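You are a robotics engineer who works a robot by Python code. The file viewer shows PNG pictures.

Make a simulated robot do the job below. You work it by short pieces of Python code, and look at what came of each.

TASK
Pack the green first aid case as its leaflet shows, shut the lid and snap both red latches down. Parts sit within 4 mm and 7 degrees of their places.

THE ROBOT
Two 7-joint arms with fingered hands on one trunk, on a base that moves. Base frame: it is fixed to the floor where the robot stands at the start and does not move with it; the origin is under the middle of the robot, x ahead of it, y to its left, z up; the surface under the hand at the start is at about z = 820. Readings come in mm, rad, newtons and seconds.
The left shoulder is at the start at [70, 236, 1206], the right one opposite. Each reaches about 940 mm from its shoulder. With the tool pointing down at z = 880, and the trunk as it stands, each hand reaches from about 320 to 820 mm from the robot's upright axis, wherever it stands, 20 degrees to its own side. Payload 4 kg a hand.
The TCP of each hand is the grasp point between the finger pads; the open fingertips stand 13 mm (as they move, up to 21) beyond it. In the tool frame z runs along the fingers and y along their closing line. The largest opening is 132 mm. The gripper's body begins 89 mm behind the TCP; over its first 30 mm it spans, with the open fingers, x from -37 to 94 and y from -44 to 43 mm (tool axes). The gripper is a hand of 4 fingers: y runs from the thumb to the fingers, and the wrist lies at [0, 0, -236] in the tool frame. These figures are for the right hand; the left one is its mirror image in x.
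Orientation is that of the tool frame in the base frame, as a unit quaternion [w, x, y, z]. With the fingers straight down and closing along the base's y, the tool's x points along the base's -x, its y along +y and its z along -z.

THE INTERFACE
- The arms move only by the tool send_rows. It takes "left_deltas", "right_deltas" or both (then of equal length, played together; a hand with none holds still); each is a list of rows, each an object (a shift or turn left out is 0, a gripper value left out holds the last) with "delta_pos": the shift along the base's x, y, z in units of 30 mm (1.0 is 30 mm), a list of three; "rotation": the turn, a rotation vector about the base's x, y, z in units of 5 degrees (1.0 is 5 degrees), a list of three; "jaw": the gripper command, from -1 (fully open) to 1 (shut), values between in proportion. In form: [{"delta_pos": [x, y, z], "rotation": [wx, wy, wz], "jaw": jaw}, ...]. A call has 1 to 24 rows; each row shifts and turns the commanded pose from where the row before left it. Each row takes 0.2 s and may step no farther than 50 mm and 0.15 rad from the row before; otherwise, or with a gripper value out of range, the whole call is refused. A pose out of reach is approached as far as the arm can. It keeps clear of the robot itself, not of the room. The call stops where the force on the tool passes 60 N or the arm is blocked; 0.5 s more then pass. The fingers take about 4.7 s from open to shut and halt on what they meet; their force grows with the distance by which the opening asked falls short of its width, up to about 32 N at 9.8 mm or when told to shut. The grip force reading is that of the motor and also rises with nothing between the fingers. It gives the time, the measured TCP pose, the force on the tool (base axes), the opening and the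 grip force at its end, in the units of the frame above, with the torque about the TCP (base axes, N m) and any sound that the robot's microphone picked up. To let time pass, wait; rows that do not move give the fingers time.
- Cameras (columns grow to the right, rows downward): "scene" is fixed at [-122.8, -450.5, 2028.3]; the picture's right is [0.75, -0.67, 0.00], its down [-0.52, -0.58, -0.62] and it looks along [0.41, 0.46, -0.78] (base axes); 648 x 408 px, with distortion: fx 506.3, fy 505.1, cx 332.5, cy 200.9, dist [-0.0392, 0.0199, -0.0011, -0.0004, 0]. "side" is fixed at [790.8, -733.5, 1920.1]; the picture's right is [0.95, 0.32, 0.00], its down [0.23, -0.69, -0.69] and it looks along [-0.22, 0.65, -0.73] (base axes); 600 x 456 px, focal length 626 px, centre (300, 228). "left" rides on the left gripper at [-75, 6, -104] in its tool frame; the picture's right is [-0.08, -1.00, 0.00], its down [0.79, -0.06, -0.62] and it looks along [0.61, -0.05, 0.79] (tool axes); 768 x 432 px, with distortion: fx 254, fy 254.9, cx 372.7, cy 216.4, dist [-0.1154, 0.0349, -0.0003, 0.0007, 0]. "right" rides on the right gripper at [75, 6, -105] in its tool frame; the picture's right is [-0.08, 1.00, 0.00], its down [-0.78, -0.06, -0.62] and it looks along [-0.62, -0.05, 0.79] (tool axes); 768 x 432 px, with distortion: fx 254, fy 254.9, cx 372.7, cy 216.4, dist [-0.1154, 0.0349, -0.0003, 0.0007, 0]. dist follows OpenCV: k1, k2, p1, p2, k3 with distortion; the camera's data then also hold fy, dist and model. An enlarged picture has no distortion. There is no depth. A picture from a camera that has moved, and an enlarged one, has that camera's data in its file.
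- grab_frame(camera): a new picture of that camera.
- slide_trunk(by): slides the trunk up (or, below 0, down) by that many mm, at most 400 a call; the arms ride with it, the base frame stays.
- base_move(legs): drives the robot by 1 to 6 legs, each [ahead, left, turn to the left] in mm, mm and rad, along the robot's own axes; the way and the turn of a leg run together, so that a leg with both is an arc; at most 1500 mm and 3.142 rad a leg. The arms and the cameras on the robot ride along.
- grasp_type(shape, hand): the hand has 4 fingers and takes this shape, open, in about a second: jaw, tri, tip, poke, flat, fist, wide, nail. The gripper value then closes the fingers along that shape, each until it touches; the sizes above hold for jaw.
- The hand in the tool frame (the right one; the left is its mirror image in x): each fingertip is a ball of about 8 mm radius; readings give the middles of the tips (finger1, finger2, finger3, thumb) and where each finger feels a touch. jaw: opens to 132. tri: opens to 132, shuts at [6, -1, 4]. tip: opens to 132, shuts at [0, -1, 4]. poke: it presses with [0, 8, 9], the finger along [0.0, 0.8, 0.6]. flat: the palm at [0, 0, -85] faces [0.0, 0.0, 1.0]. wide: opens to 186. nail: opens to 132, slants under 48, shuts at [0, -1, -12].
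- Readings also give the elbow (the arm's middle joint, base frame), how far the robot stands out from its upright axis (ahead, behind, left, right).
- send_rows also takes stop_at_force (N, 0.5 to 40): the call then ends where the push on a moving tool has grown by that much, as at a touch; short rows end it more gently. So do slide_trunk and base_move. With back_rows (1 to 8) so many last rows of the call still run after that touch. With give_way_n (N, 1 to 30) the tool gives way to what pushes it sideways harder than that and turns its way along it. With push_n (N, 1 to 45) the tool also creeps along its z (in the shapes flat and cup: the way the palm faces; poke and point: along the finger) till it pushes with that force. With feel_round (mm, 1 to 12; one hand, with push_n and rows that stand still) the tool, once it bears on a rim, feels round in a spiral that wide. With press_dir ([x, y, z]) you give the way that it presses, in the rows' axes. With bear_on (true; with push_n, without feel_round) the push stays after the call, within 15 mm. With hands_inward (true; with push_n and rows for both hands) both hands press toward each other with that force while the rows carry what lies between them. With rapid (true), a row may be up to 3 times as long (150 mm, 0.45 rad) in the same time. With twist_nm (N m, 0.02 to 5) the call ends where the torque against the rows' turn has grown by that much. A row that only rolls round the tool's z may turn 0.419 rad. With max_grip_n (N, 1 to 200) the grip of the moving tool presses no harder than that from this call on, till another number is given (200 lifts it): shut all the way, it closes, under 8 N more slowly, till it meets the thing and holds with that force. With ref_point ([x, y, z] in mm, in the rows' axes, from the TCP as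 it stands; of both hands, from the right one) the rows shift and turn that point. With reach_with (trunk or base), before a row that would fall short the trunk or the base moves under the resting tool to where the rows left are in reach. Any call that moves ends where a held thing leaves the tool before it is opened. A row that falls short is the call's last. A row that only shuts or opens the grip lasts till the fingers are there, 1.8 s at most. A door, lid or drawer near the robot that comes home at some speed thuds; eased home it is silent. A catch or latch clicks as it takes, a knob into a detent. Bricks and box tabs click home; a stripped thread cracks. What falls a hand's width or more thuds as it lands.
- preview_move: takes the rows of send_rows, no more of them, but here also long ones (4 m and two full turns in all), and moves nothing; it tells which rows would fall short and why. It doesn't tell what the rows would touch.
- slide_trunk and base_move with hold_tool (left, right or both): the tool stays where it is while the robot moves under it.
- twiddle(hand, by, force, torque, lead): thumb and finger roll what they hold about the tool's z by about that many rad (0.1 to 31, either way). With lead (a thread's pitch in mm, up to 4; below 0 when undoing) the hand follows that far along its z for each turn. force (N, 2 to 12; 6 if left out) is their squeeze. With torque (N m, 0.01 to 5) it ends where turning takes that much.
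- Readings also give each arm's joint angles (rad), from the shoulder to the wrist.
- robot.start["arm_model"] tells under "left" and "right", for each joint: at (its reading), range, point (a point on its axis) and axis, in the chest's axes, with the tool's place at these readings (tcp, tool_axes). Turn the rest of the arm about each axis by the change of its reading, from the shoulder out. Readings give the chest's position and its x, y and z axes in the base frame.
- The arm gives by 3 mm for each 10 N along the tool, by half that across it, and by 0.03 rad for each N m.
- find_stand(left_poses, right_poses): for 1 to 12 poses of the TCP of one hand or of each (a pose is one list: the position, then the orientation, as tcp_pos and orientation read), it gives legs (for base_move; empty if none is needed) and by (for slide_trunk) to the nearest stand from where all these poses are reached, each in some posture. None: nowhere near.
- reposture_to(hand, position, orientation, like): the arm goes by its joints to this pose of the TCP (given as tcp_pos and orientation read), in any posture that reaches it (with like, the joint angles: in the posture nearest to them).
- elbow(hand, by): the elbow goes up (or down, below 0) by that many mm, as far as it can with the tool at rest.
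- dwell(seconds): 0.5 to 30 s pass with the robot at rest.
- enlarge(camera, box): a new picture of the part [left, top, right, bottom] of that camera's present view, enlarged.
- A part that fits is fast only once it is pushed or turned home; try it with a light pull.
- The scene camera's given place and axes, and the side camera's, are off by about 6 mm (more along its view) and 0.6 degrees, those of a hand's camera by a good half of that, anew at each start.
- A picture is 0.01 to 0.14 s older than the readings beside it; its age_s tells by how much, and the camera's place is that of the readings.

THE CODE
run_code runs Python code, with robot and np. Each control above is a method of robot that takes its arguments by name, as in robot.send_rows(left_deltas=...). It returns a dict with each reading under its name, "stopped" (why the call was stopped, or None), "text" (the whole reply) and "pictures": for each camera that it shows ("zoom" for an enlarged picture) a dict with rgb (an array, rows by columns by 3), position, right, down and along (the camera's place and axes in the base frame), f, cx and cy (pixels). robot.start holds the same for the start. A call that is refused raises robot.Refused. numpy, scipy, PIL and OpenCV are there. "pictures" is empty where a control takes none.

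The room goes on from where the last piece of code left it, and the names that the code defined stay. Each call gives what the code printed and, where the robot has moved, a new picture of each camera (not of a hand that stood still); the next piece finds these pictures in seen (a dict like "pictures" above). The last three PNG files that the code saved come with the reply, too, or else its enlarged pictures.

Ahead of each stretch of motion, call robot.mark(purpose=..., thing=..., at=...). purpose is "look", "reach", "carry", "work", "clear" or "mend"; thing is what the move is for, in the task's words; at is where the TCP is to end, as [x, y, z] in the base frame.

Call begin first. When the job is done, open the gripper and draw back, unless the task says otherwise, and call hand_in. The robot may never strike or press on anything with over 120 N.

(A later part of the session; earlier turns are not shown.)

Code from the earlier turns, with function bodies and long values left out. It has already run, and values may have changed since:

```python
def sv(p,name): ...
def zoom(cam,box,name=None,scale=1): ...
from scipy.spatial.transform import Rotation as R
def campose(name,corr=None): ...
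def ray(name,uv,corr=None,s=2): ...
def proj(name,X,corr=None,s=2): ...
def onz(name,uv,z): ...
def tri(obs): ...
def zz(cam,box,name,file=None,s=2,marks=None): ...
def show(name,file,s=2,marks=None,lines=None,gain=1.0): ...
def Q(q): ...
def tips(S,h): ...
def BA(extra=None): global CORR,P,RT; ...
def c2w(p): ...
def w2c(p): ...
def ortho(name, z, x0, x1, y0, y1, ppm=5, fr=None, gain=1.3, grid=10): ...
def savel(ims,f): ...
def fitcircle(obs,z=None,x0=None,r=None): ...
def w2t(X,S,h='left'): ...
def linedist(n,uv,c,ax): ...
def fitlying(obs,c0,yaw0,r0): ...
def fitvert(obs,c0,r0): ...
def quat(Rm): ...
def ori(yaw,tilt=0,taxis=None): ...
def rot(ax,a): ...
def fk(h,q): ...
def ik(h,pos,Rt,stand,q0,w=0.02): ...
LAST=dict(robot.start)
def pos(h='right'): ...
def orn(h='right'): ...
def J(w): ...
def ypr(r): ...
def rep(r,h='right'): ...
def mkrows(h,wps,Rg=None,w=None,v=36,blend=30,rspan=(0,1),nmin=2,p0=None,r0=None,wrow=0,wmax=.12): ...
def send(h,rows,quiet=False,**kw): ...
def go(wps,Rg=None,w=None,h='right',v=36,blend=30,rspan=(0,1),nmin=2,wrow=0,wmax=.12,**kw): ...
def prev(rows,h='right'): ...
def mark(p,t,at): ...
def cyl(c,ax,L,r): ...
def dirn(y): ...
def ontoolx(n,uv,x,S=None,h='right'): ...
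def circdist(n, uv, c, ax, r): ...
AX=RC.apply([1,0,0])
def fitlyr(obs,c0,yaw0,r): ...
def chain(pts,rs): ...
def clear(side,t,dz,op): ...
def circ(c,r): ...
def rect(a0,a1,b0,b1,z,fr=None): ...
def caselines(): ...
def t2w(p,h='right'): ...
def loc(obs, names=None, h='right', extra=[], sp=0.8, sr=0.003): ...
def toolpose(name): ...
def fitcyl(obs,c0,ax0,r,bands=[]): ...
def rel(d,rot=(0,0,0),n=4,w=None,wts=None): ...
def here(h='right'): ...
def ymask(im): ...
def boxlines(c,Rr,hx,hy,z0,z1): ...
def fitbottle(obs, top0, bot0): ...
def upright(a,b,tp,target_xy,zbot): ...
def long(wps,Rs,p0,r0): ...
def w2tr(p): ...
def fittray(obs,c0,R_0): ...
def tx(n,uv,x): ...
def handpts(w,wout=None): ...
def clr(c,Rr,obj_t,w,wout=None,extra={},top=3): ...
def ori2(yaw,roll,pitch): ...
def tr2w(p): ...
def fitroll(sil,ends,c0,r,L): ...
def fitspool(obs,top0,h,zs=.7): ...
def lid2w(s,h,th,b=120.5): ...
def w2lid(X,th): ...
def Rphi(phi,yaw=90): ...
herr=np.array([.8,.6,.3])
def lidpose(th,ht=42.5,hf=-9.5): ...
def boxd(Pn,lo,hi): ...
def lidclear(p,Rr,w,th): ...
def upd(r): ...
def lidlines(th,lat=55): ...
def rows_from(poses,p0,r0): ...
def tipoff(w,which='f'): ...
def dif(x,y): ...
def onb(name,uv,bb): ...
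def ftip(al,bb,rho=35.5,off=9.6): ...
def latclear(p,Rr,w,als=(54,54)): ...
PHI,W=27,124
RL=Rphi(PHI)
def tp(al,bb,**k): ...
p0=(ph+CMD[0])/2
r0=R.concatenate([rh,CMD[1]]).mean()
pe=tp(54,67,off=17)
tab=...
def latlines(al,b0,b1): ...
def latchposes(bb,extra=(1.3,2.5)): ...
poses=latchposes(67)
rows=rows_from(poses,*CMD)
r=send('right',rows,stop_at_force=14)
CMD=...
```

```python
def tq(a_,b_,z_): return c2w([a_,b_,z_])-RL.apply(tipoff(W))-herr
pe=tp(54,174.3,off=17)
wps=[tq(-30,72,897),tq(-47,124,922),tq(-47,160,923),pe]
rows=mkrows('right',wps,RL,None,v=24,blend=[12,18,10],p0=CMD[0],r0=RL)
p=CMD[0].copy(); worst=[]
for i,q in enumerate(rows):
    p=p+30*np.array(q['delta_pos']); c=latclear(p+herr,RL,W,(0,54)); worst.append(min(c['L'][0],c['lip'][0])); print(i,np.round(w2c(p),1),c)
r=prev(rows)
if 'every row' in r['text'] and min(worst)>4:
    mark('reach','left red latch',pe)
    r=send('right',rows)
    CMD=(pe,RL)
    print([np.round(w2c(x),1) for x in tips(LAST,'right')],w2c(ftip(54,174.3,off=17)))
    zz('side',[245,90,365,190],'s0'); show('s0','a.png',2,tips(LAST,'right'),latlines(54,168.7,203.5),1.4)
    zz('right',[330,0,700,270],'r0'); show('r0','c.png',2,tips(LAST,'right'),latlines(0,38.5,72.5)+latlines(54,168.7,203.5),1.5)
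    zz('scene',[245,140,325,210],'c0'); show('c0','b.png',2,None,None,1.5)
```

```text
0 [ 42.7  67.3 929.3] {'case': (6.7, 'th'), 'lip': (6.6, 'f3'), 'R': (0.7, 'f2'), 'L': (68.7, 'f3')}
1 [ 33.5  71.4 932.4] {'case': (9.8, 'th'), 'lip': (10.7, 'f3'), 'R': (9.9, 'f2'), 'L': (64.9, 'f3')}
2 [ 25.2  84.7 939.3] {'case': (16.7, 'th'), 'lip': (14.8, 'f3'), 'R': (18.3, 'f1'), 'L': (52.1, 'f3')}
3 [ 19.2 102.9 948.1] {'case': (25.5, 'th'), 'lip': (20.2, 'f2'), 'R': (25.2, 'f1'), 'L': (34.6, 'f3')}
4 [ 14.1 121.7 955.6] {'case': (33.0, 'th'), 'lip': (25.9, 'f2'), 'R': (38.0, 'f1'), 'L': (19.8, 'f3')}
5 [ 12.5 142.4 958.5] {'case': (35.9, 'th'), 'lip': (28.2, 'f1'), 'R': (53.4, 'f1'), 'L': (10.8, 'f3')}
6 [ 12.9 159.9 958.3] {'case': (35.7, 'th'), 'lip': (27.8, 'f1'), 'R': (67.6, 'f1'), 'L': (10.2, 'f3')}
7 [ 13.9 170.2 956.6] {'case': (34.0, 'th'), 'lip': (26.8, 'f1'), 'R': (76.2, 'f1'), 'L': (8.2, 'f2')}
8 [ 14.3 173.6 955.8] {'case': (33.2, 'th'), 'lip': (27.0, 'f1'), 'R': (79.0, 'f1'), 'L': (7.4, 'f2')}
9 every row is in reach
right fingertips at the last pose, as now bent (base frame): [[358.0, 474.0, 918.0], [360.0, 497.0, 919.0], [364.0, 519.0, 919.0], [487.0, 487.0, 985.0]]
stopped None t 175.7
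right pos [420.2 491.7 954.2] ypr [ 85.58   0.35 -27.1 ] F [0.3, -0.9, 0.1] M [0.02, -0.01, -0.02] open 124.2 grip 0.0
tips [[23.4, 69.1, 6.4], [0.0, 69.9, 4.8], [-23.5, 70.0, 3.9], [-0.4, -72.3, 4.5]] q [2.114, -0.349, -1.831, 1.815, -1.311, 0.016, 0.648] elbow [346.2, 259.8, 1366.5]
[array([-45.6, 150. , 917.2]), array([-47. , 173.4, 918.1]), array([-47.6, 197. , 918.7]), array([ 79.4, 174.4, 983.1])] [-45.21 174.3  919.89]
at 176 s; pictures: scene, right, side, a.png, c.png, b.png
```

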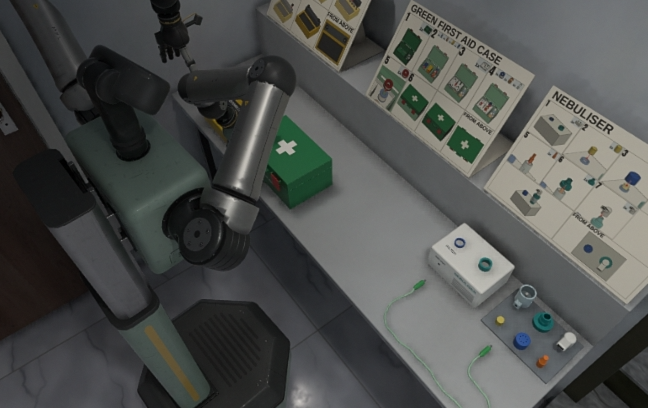

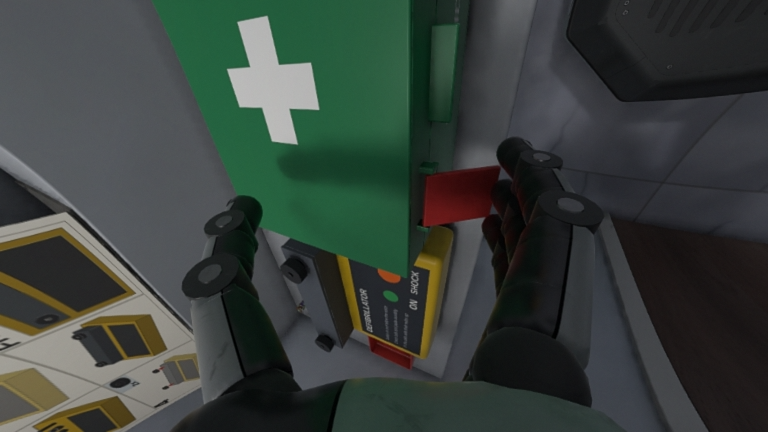

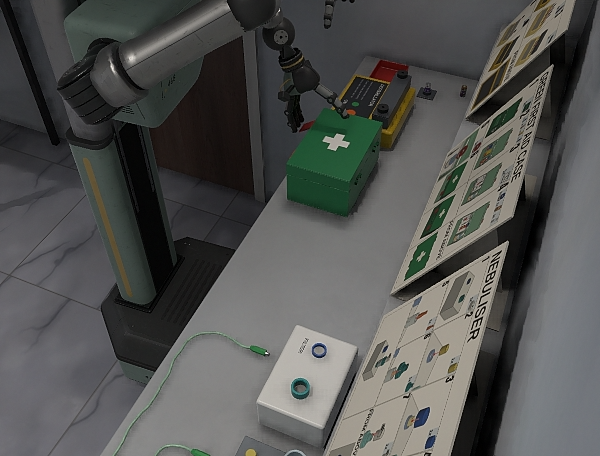

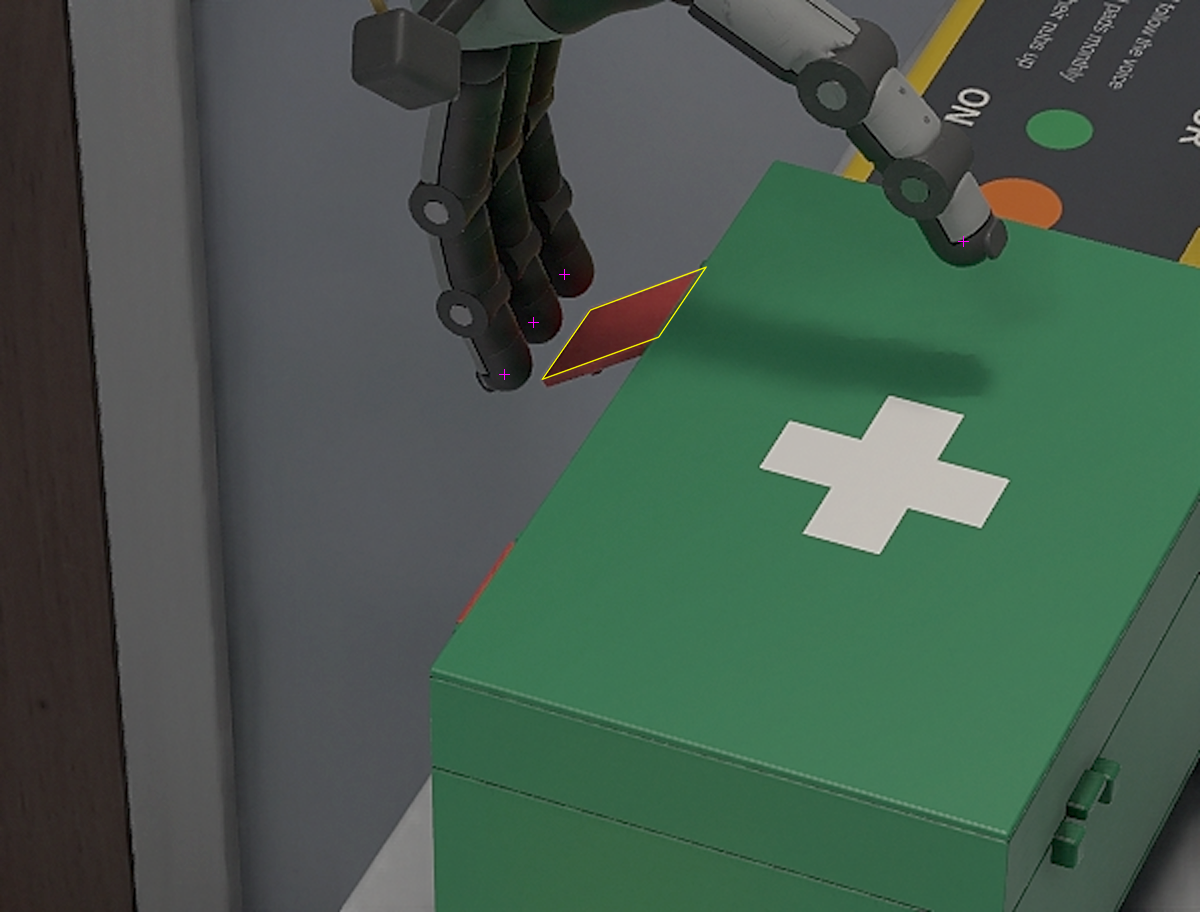

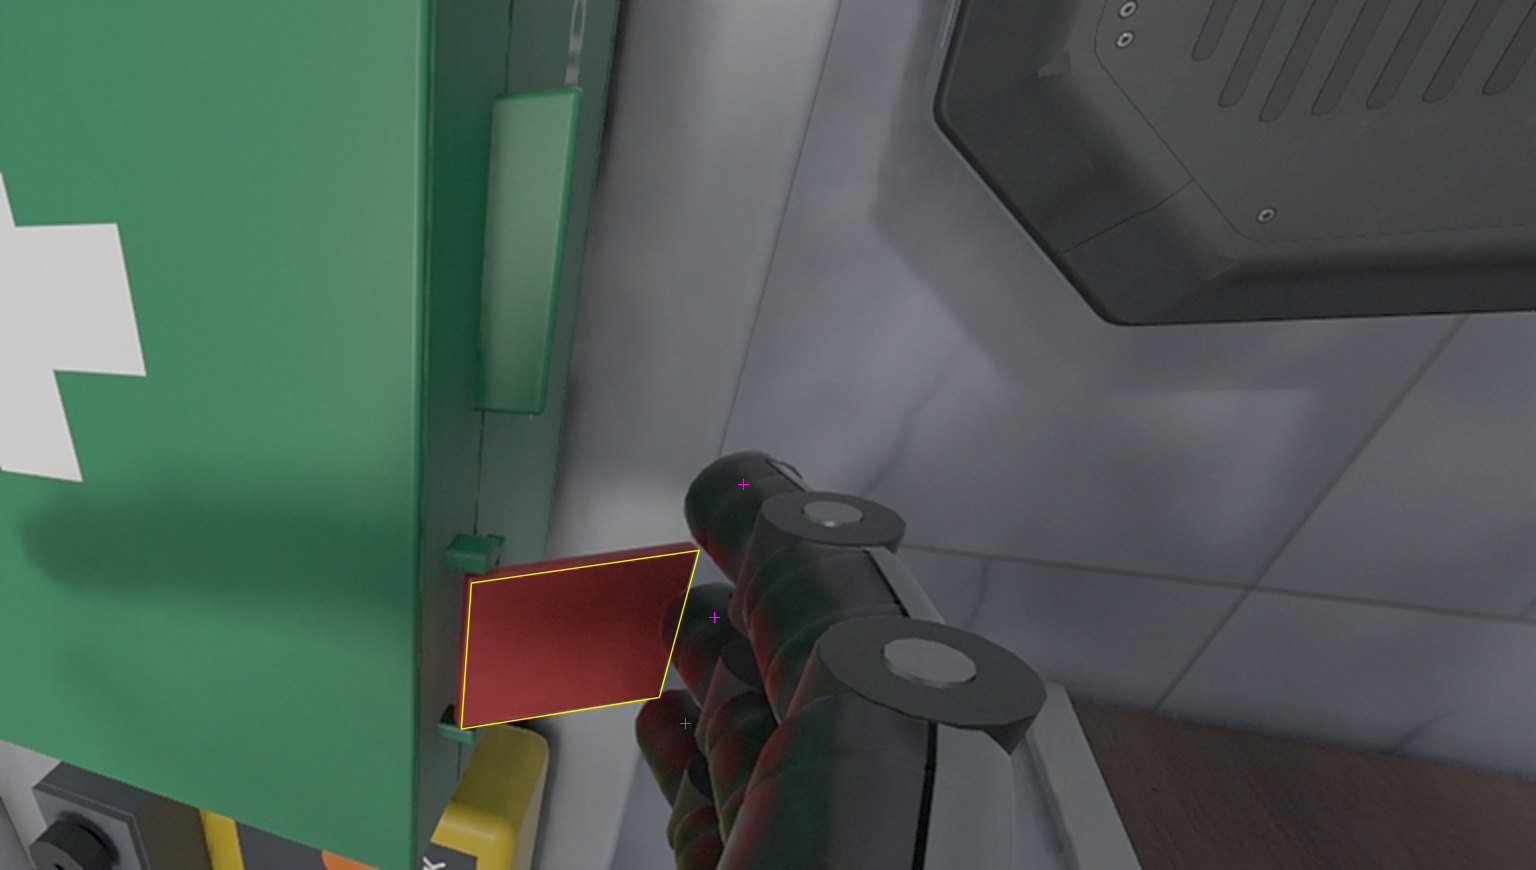

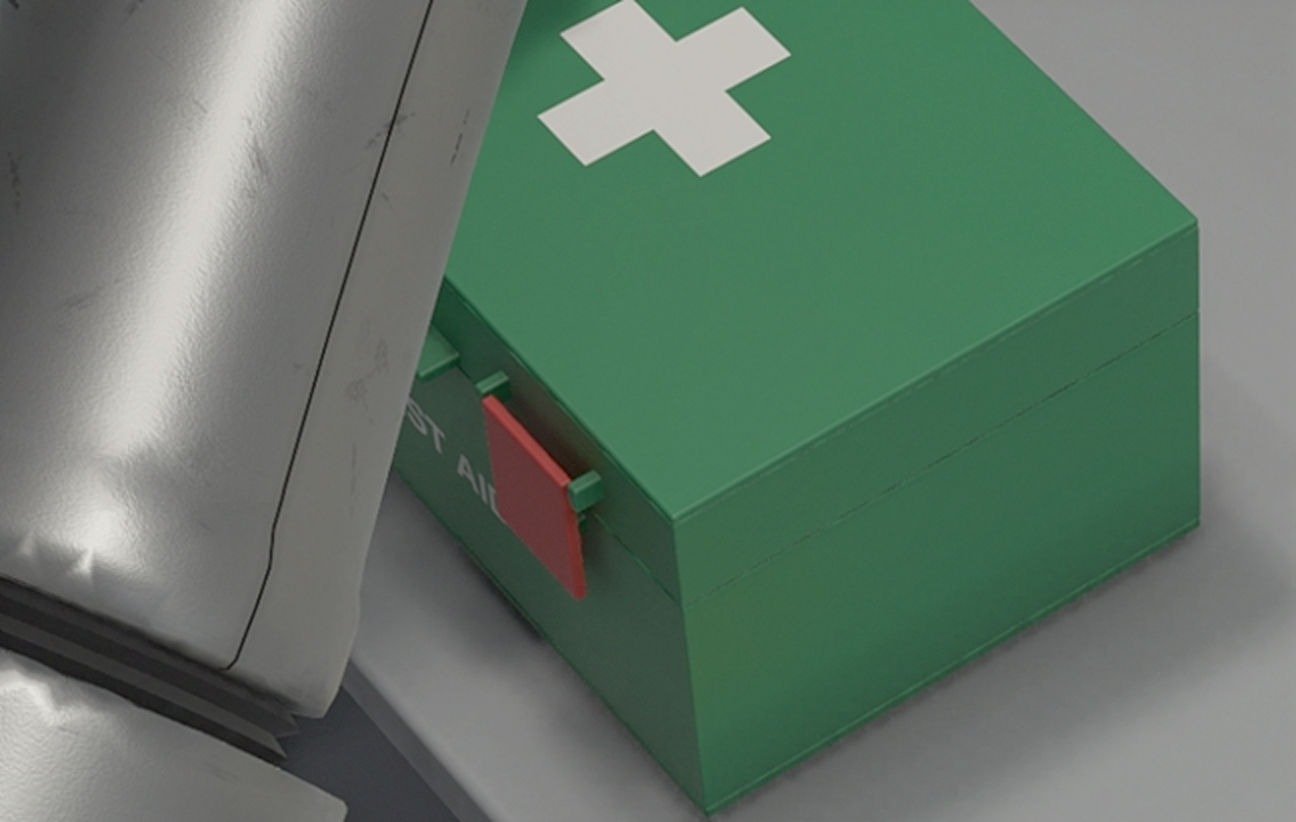

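```python
poses=latchposes(174.3,extra=(1.4,2.8))
rows=rows_from(poses,*CMD)
mark('work','left red latch',poses[-1][0])
r=send('right',rows,stop_at_force=14)
if not r['stopped']: CMD=(poses[-1][0],RL)
print([np.round(w2c(x),1) for x in tips(LAST,'right')])
zz('side',[245,100,390,220],'s0'); show('s0','a.png',2,tips(LAST,'right'),caselines()[:1],1.4)
zz('right',[400,100,620,270],'r0'); show('r0','c.png',2,tips(LAST,'right'),latlines(0,168.7,203.5),1.6)
zz('left',[540,40,768,168],'lf'); show('lf','b.png',2,None,None,1.6)
```

```text
stopped None t 179.0
right pos [452.  490.5 927.8] ypr [ 85.58   0.36 -26.95] F [-0.8, 0.1, -0.5] M [0.01, 0.04, 0.02] open 124.6 grip 0.1
tips [[23.4, 69.1, 6.4], [-0.8, 71.1, 4.9], [-23.4, 71.3, 4.5], [-0.4, -72.3, 4.5]] q [2.053, -0.342, -1.92, 1.745, -1.253, -0.033, 0.569] elbow [356.5, 258.1, 1344.1]
  > right_touch: [-, [-0.1, 64.7, 7.4], [-22.9, 65.2, 8.7], -]
  > heard: click
[array([-13.9, 151.3, 890.9]), array([-16.4, 175.5, 891.2]), array([-16.7, 198.1, 891.3]), array([111.3, 175.7, 956.5])]
at 179 s; pictures: scene, right, side, a.png, c.png, b.png
```

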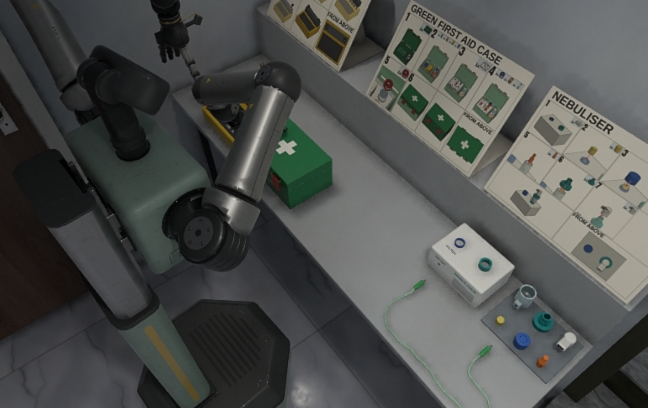

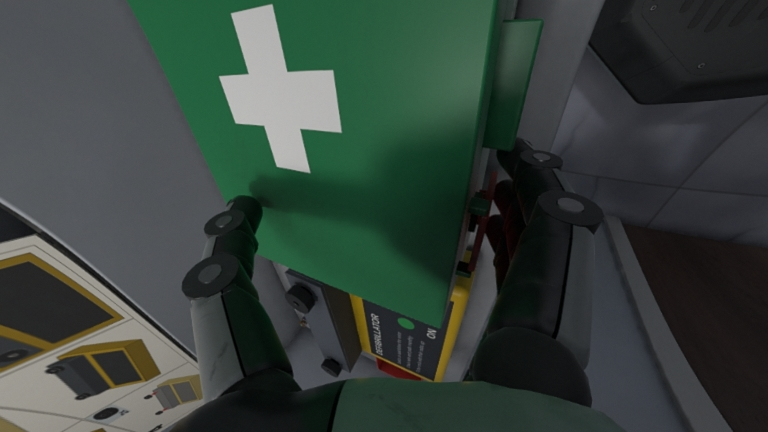

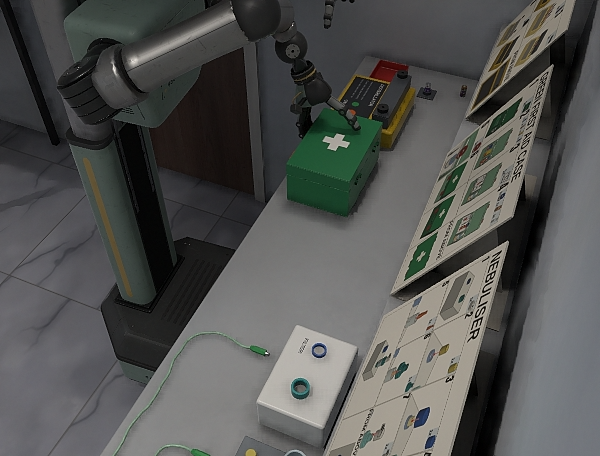

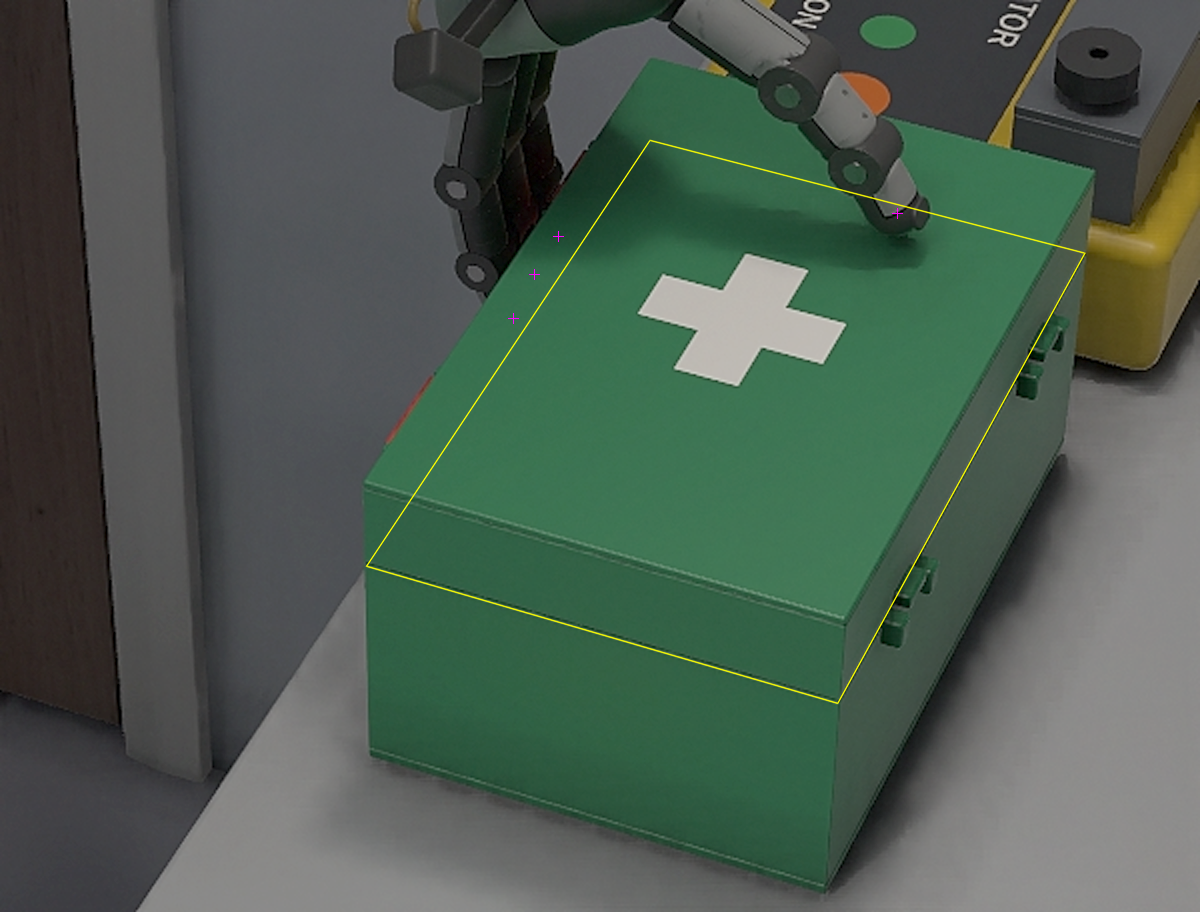

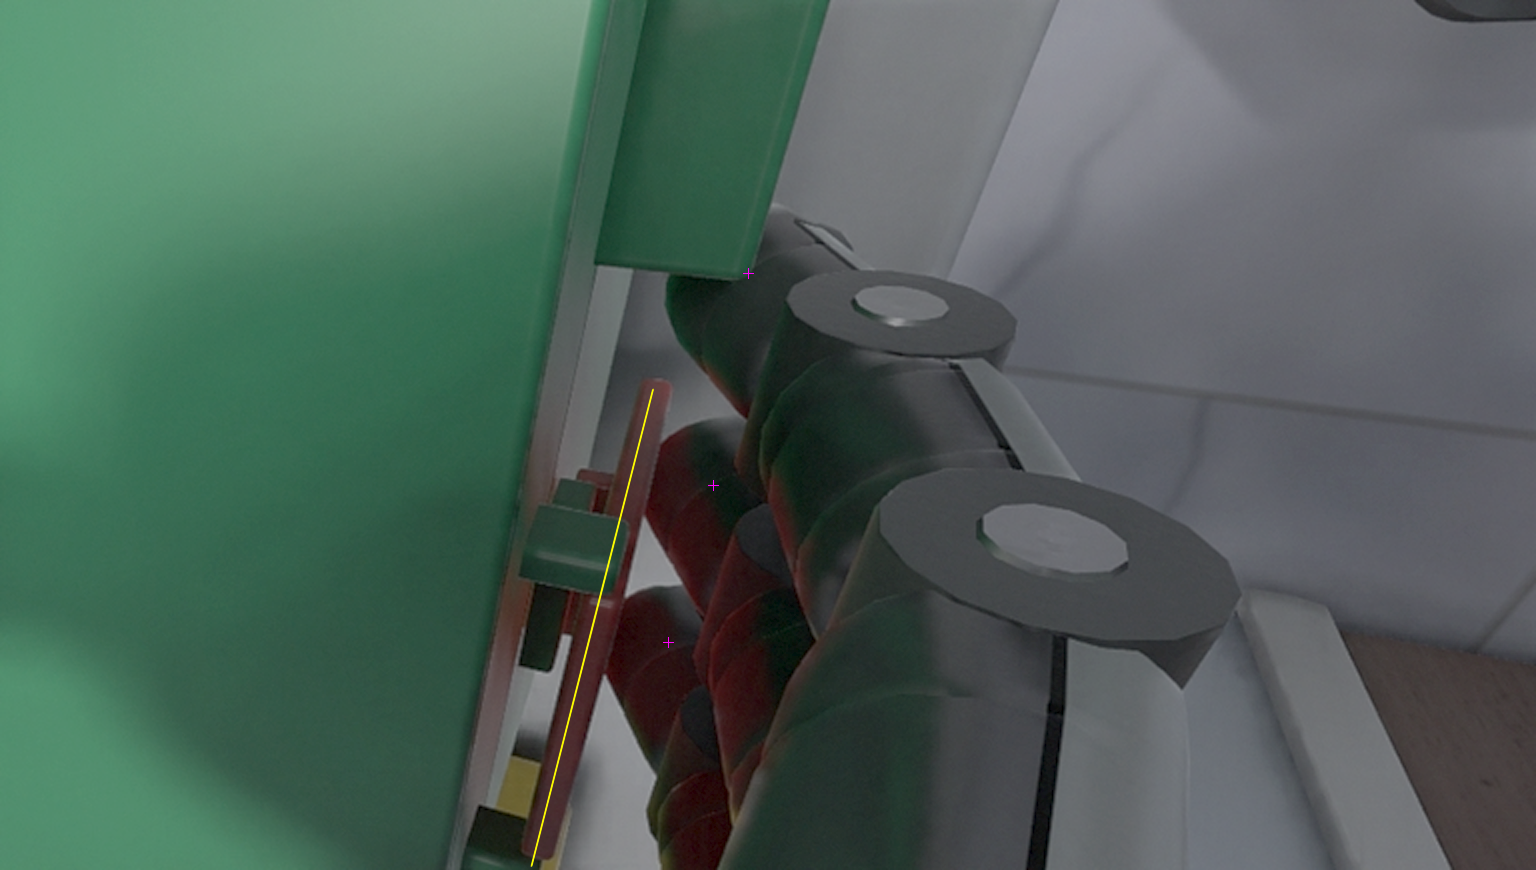

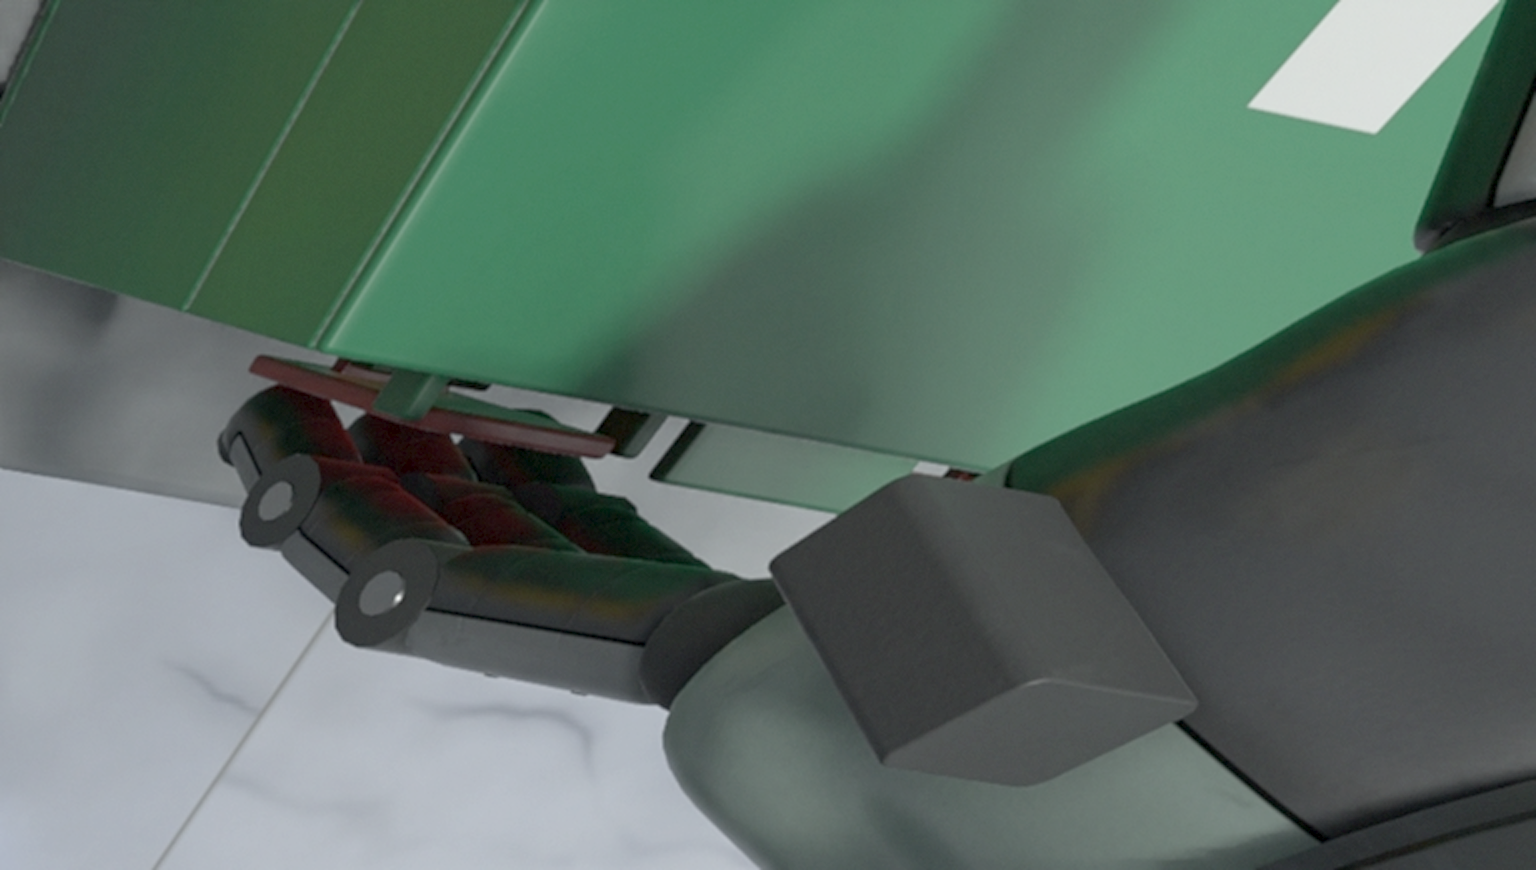

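```python
pe=c2w([20,60,1070])
wps=[tq(-36,170,901),c2w([20,135,1005]),pe]
rows=mkrows('right',wps,Rphi(12),132,v=32,blend=[12,35],rspan=(.12,1),p0=CMD[0],r0=RL)
p=CMD[0].copy(); Rr=RL; worst=[]
for i,q in enumerate(rows):
    p=p+30*np.array(q['delta_pos']); Rr=R.from_rotvec(np.radians(5*np.array(q['rotation'])))*Rr
    c=latclear(p+herr,Rr,W,(0,0)); worst.append(min(v[0] for v in c.values())); print(i,np.round(w2c(p),1),c)
r=prev(rows)
if 'every row' in r['text'] and min(worst[1:])>4:
    mark('clear','green first aid case',pe)
    r=send('right',rows)
    zz('right',[330,90,540,270],'r0'); show('r0','c.png',2,None,None,1.6)
    zz('scene',[235,105,345,210],'c0'); show('c0','a.png',2,None,None,1.4)
    zz('left',[540,40,768,168],'lf'); show('lf','b.png',2,None,None,1.6)
```

```text
0 [ 41.9 172.8 930. ] {'case': (7.4, 'th'), 'lip': (6.6, 'f1'), 'R': (70.5, 'f1'), 'L': (1.5, 'f2')}
1 [ 29.3 170.  935.6] {'case': (13.0, 'th'), 'lip': (12.8, 'f1'), 'R': (70.3, 'f1'), 'L': (14.1, 'f2')}
2 [ 22.6 160.3 954.8] {'case': (29.8, 'f2'), 'lip': (18.9, 'f1'), 'R': (63.9, 'f1'), 'L': (21.8, 'f3')}
3 [ 21.3 147.6 979.8] {'case': (32.8, 'f1'), 'lip': (37.3, 'f1'), 'R': (57.1, 'f1'), 'L': (30.3, 'f3')}
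4 [  20.4  132.1 1003.2] {'case': (45.0, 'f3'), 'lip': (60.5, 'f2'), 'R': (60.8, 'f1'), 'L': (51.3, 'f3')}
5 [  20.   113.1 1023.9] {'case': (62.4, 'f2'), 'lip': (82.6, 'f2'), 'R': (72.6, 'f1'), 'L': (76.8, 'f3')}
6 [  20.    91.9 1042.4] {'case': (80.5, 'f1'), 'lip': (103.1, 'f3'), 'R': (90.3, 'f1'), 'L': (103.8, 'f3')}
7 [  20.    74.2 1057.7] {'case': (96.4, 'f2'), 'lip': (120.3, 'f3'), 'R': (107.2, 'f1'), 'L': (127.2, 'f3')}
8 [  20.    63.5 1066.9] {'case': (106.2, 'f1'), 'lip': (131.2, 'f3'), 'R': (117.4, 'f1'), 'L': (141.5, 'f3')}
9 [  20.   60. 1070.] {'case': (109.5, 'f2'), 'lip': (135.0, 'f3'), 'R': (120.8, 'f2'), 'L': (146.3, 'f3')}
10 every row is in reach
right fingertips at the last pose, as now bent (base frame): [[350.0, 361.0, 1050.0], [350.0, 384.0, 1050.0], [352.0, 407.0, 1050.0], [489.0, 373.0, 1081.0]]
stopped None t 181.3
right pos [ 417.7  379.3 1070.5] ypr [ 85.69  -0.13 -12.02] F [-0.2, -1.0, -0.2] M [-0.03, 0.0, 0.04] open 131.9 grip 0.0
tips [[22.3, 74.0, 6.2], [0.6, 73.9, 6.2], [-22.5, 74.0, 6.3], [0.6, -75.6, 3.7]] q [2.346, 0.127, -1.778, 2.026, -1.208, 0.447, 0.419] elbow [321.1, 99.4, 1445.0]
at 181 s; pictures: scene, right, side, c.png, a.png, b.png
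```

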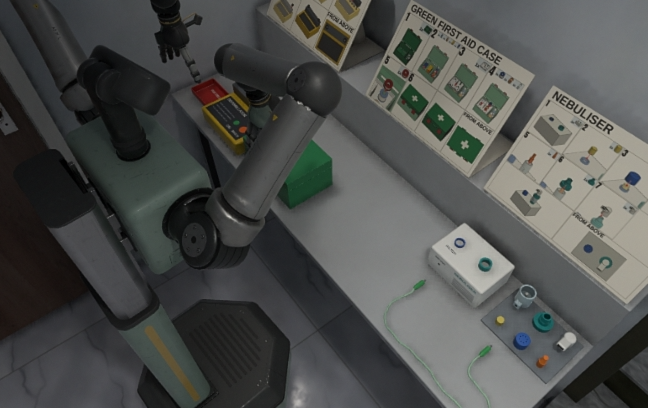

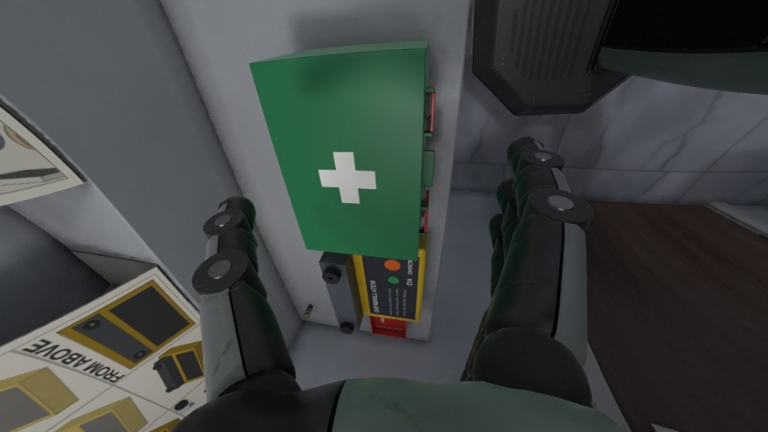

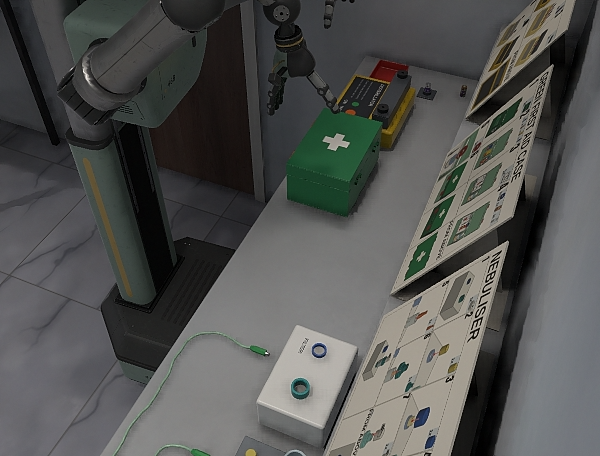

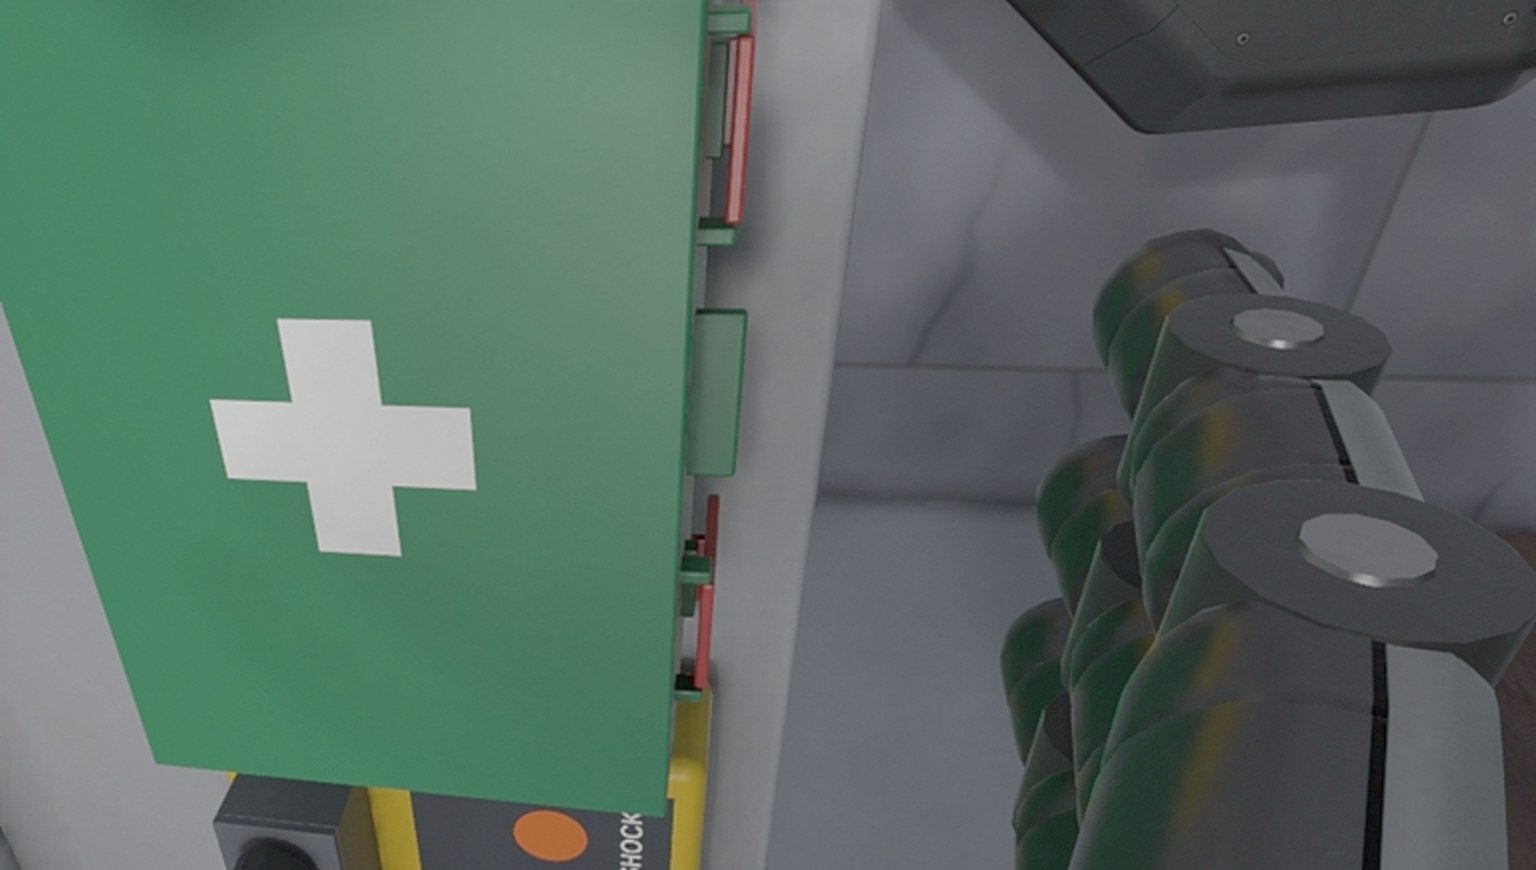

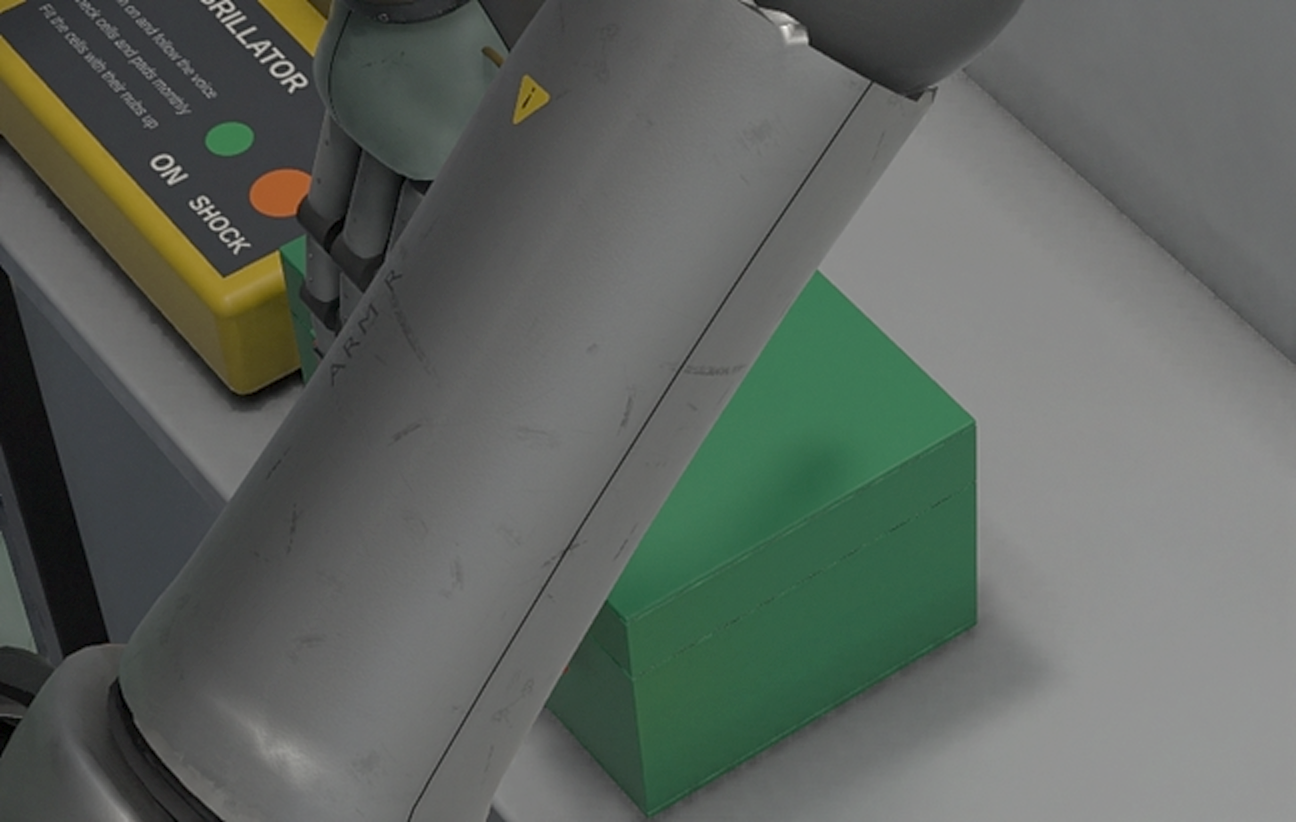

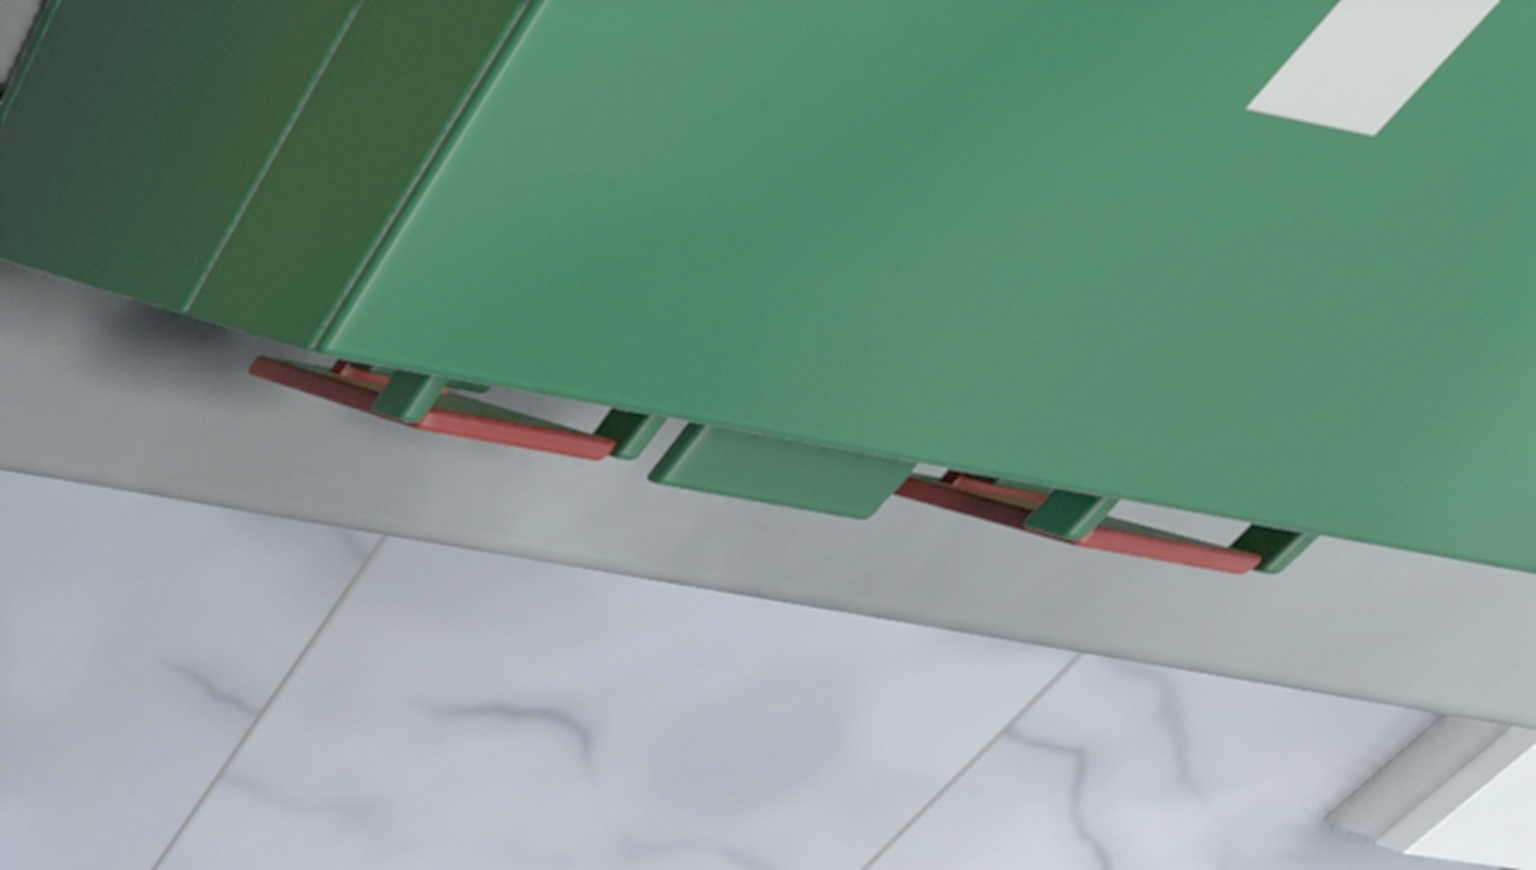

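Request:
hand_in()

```text
Handed in.
```

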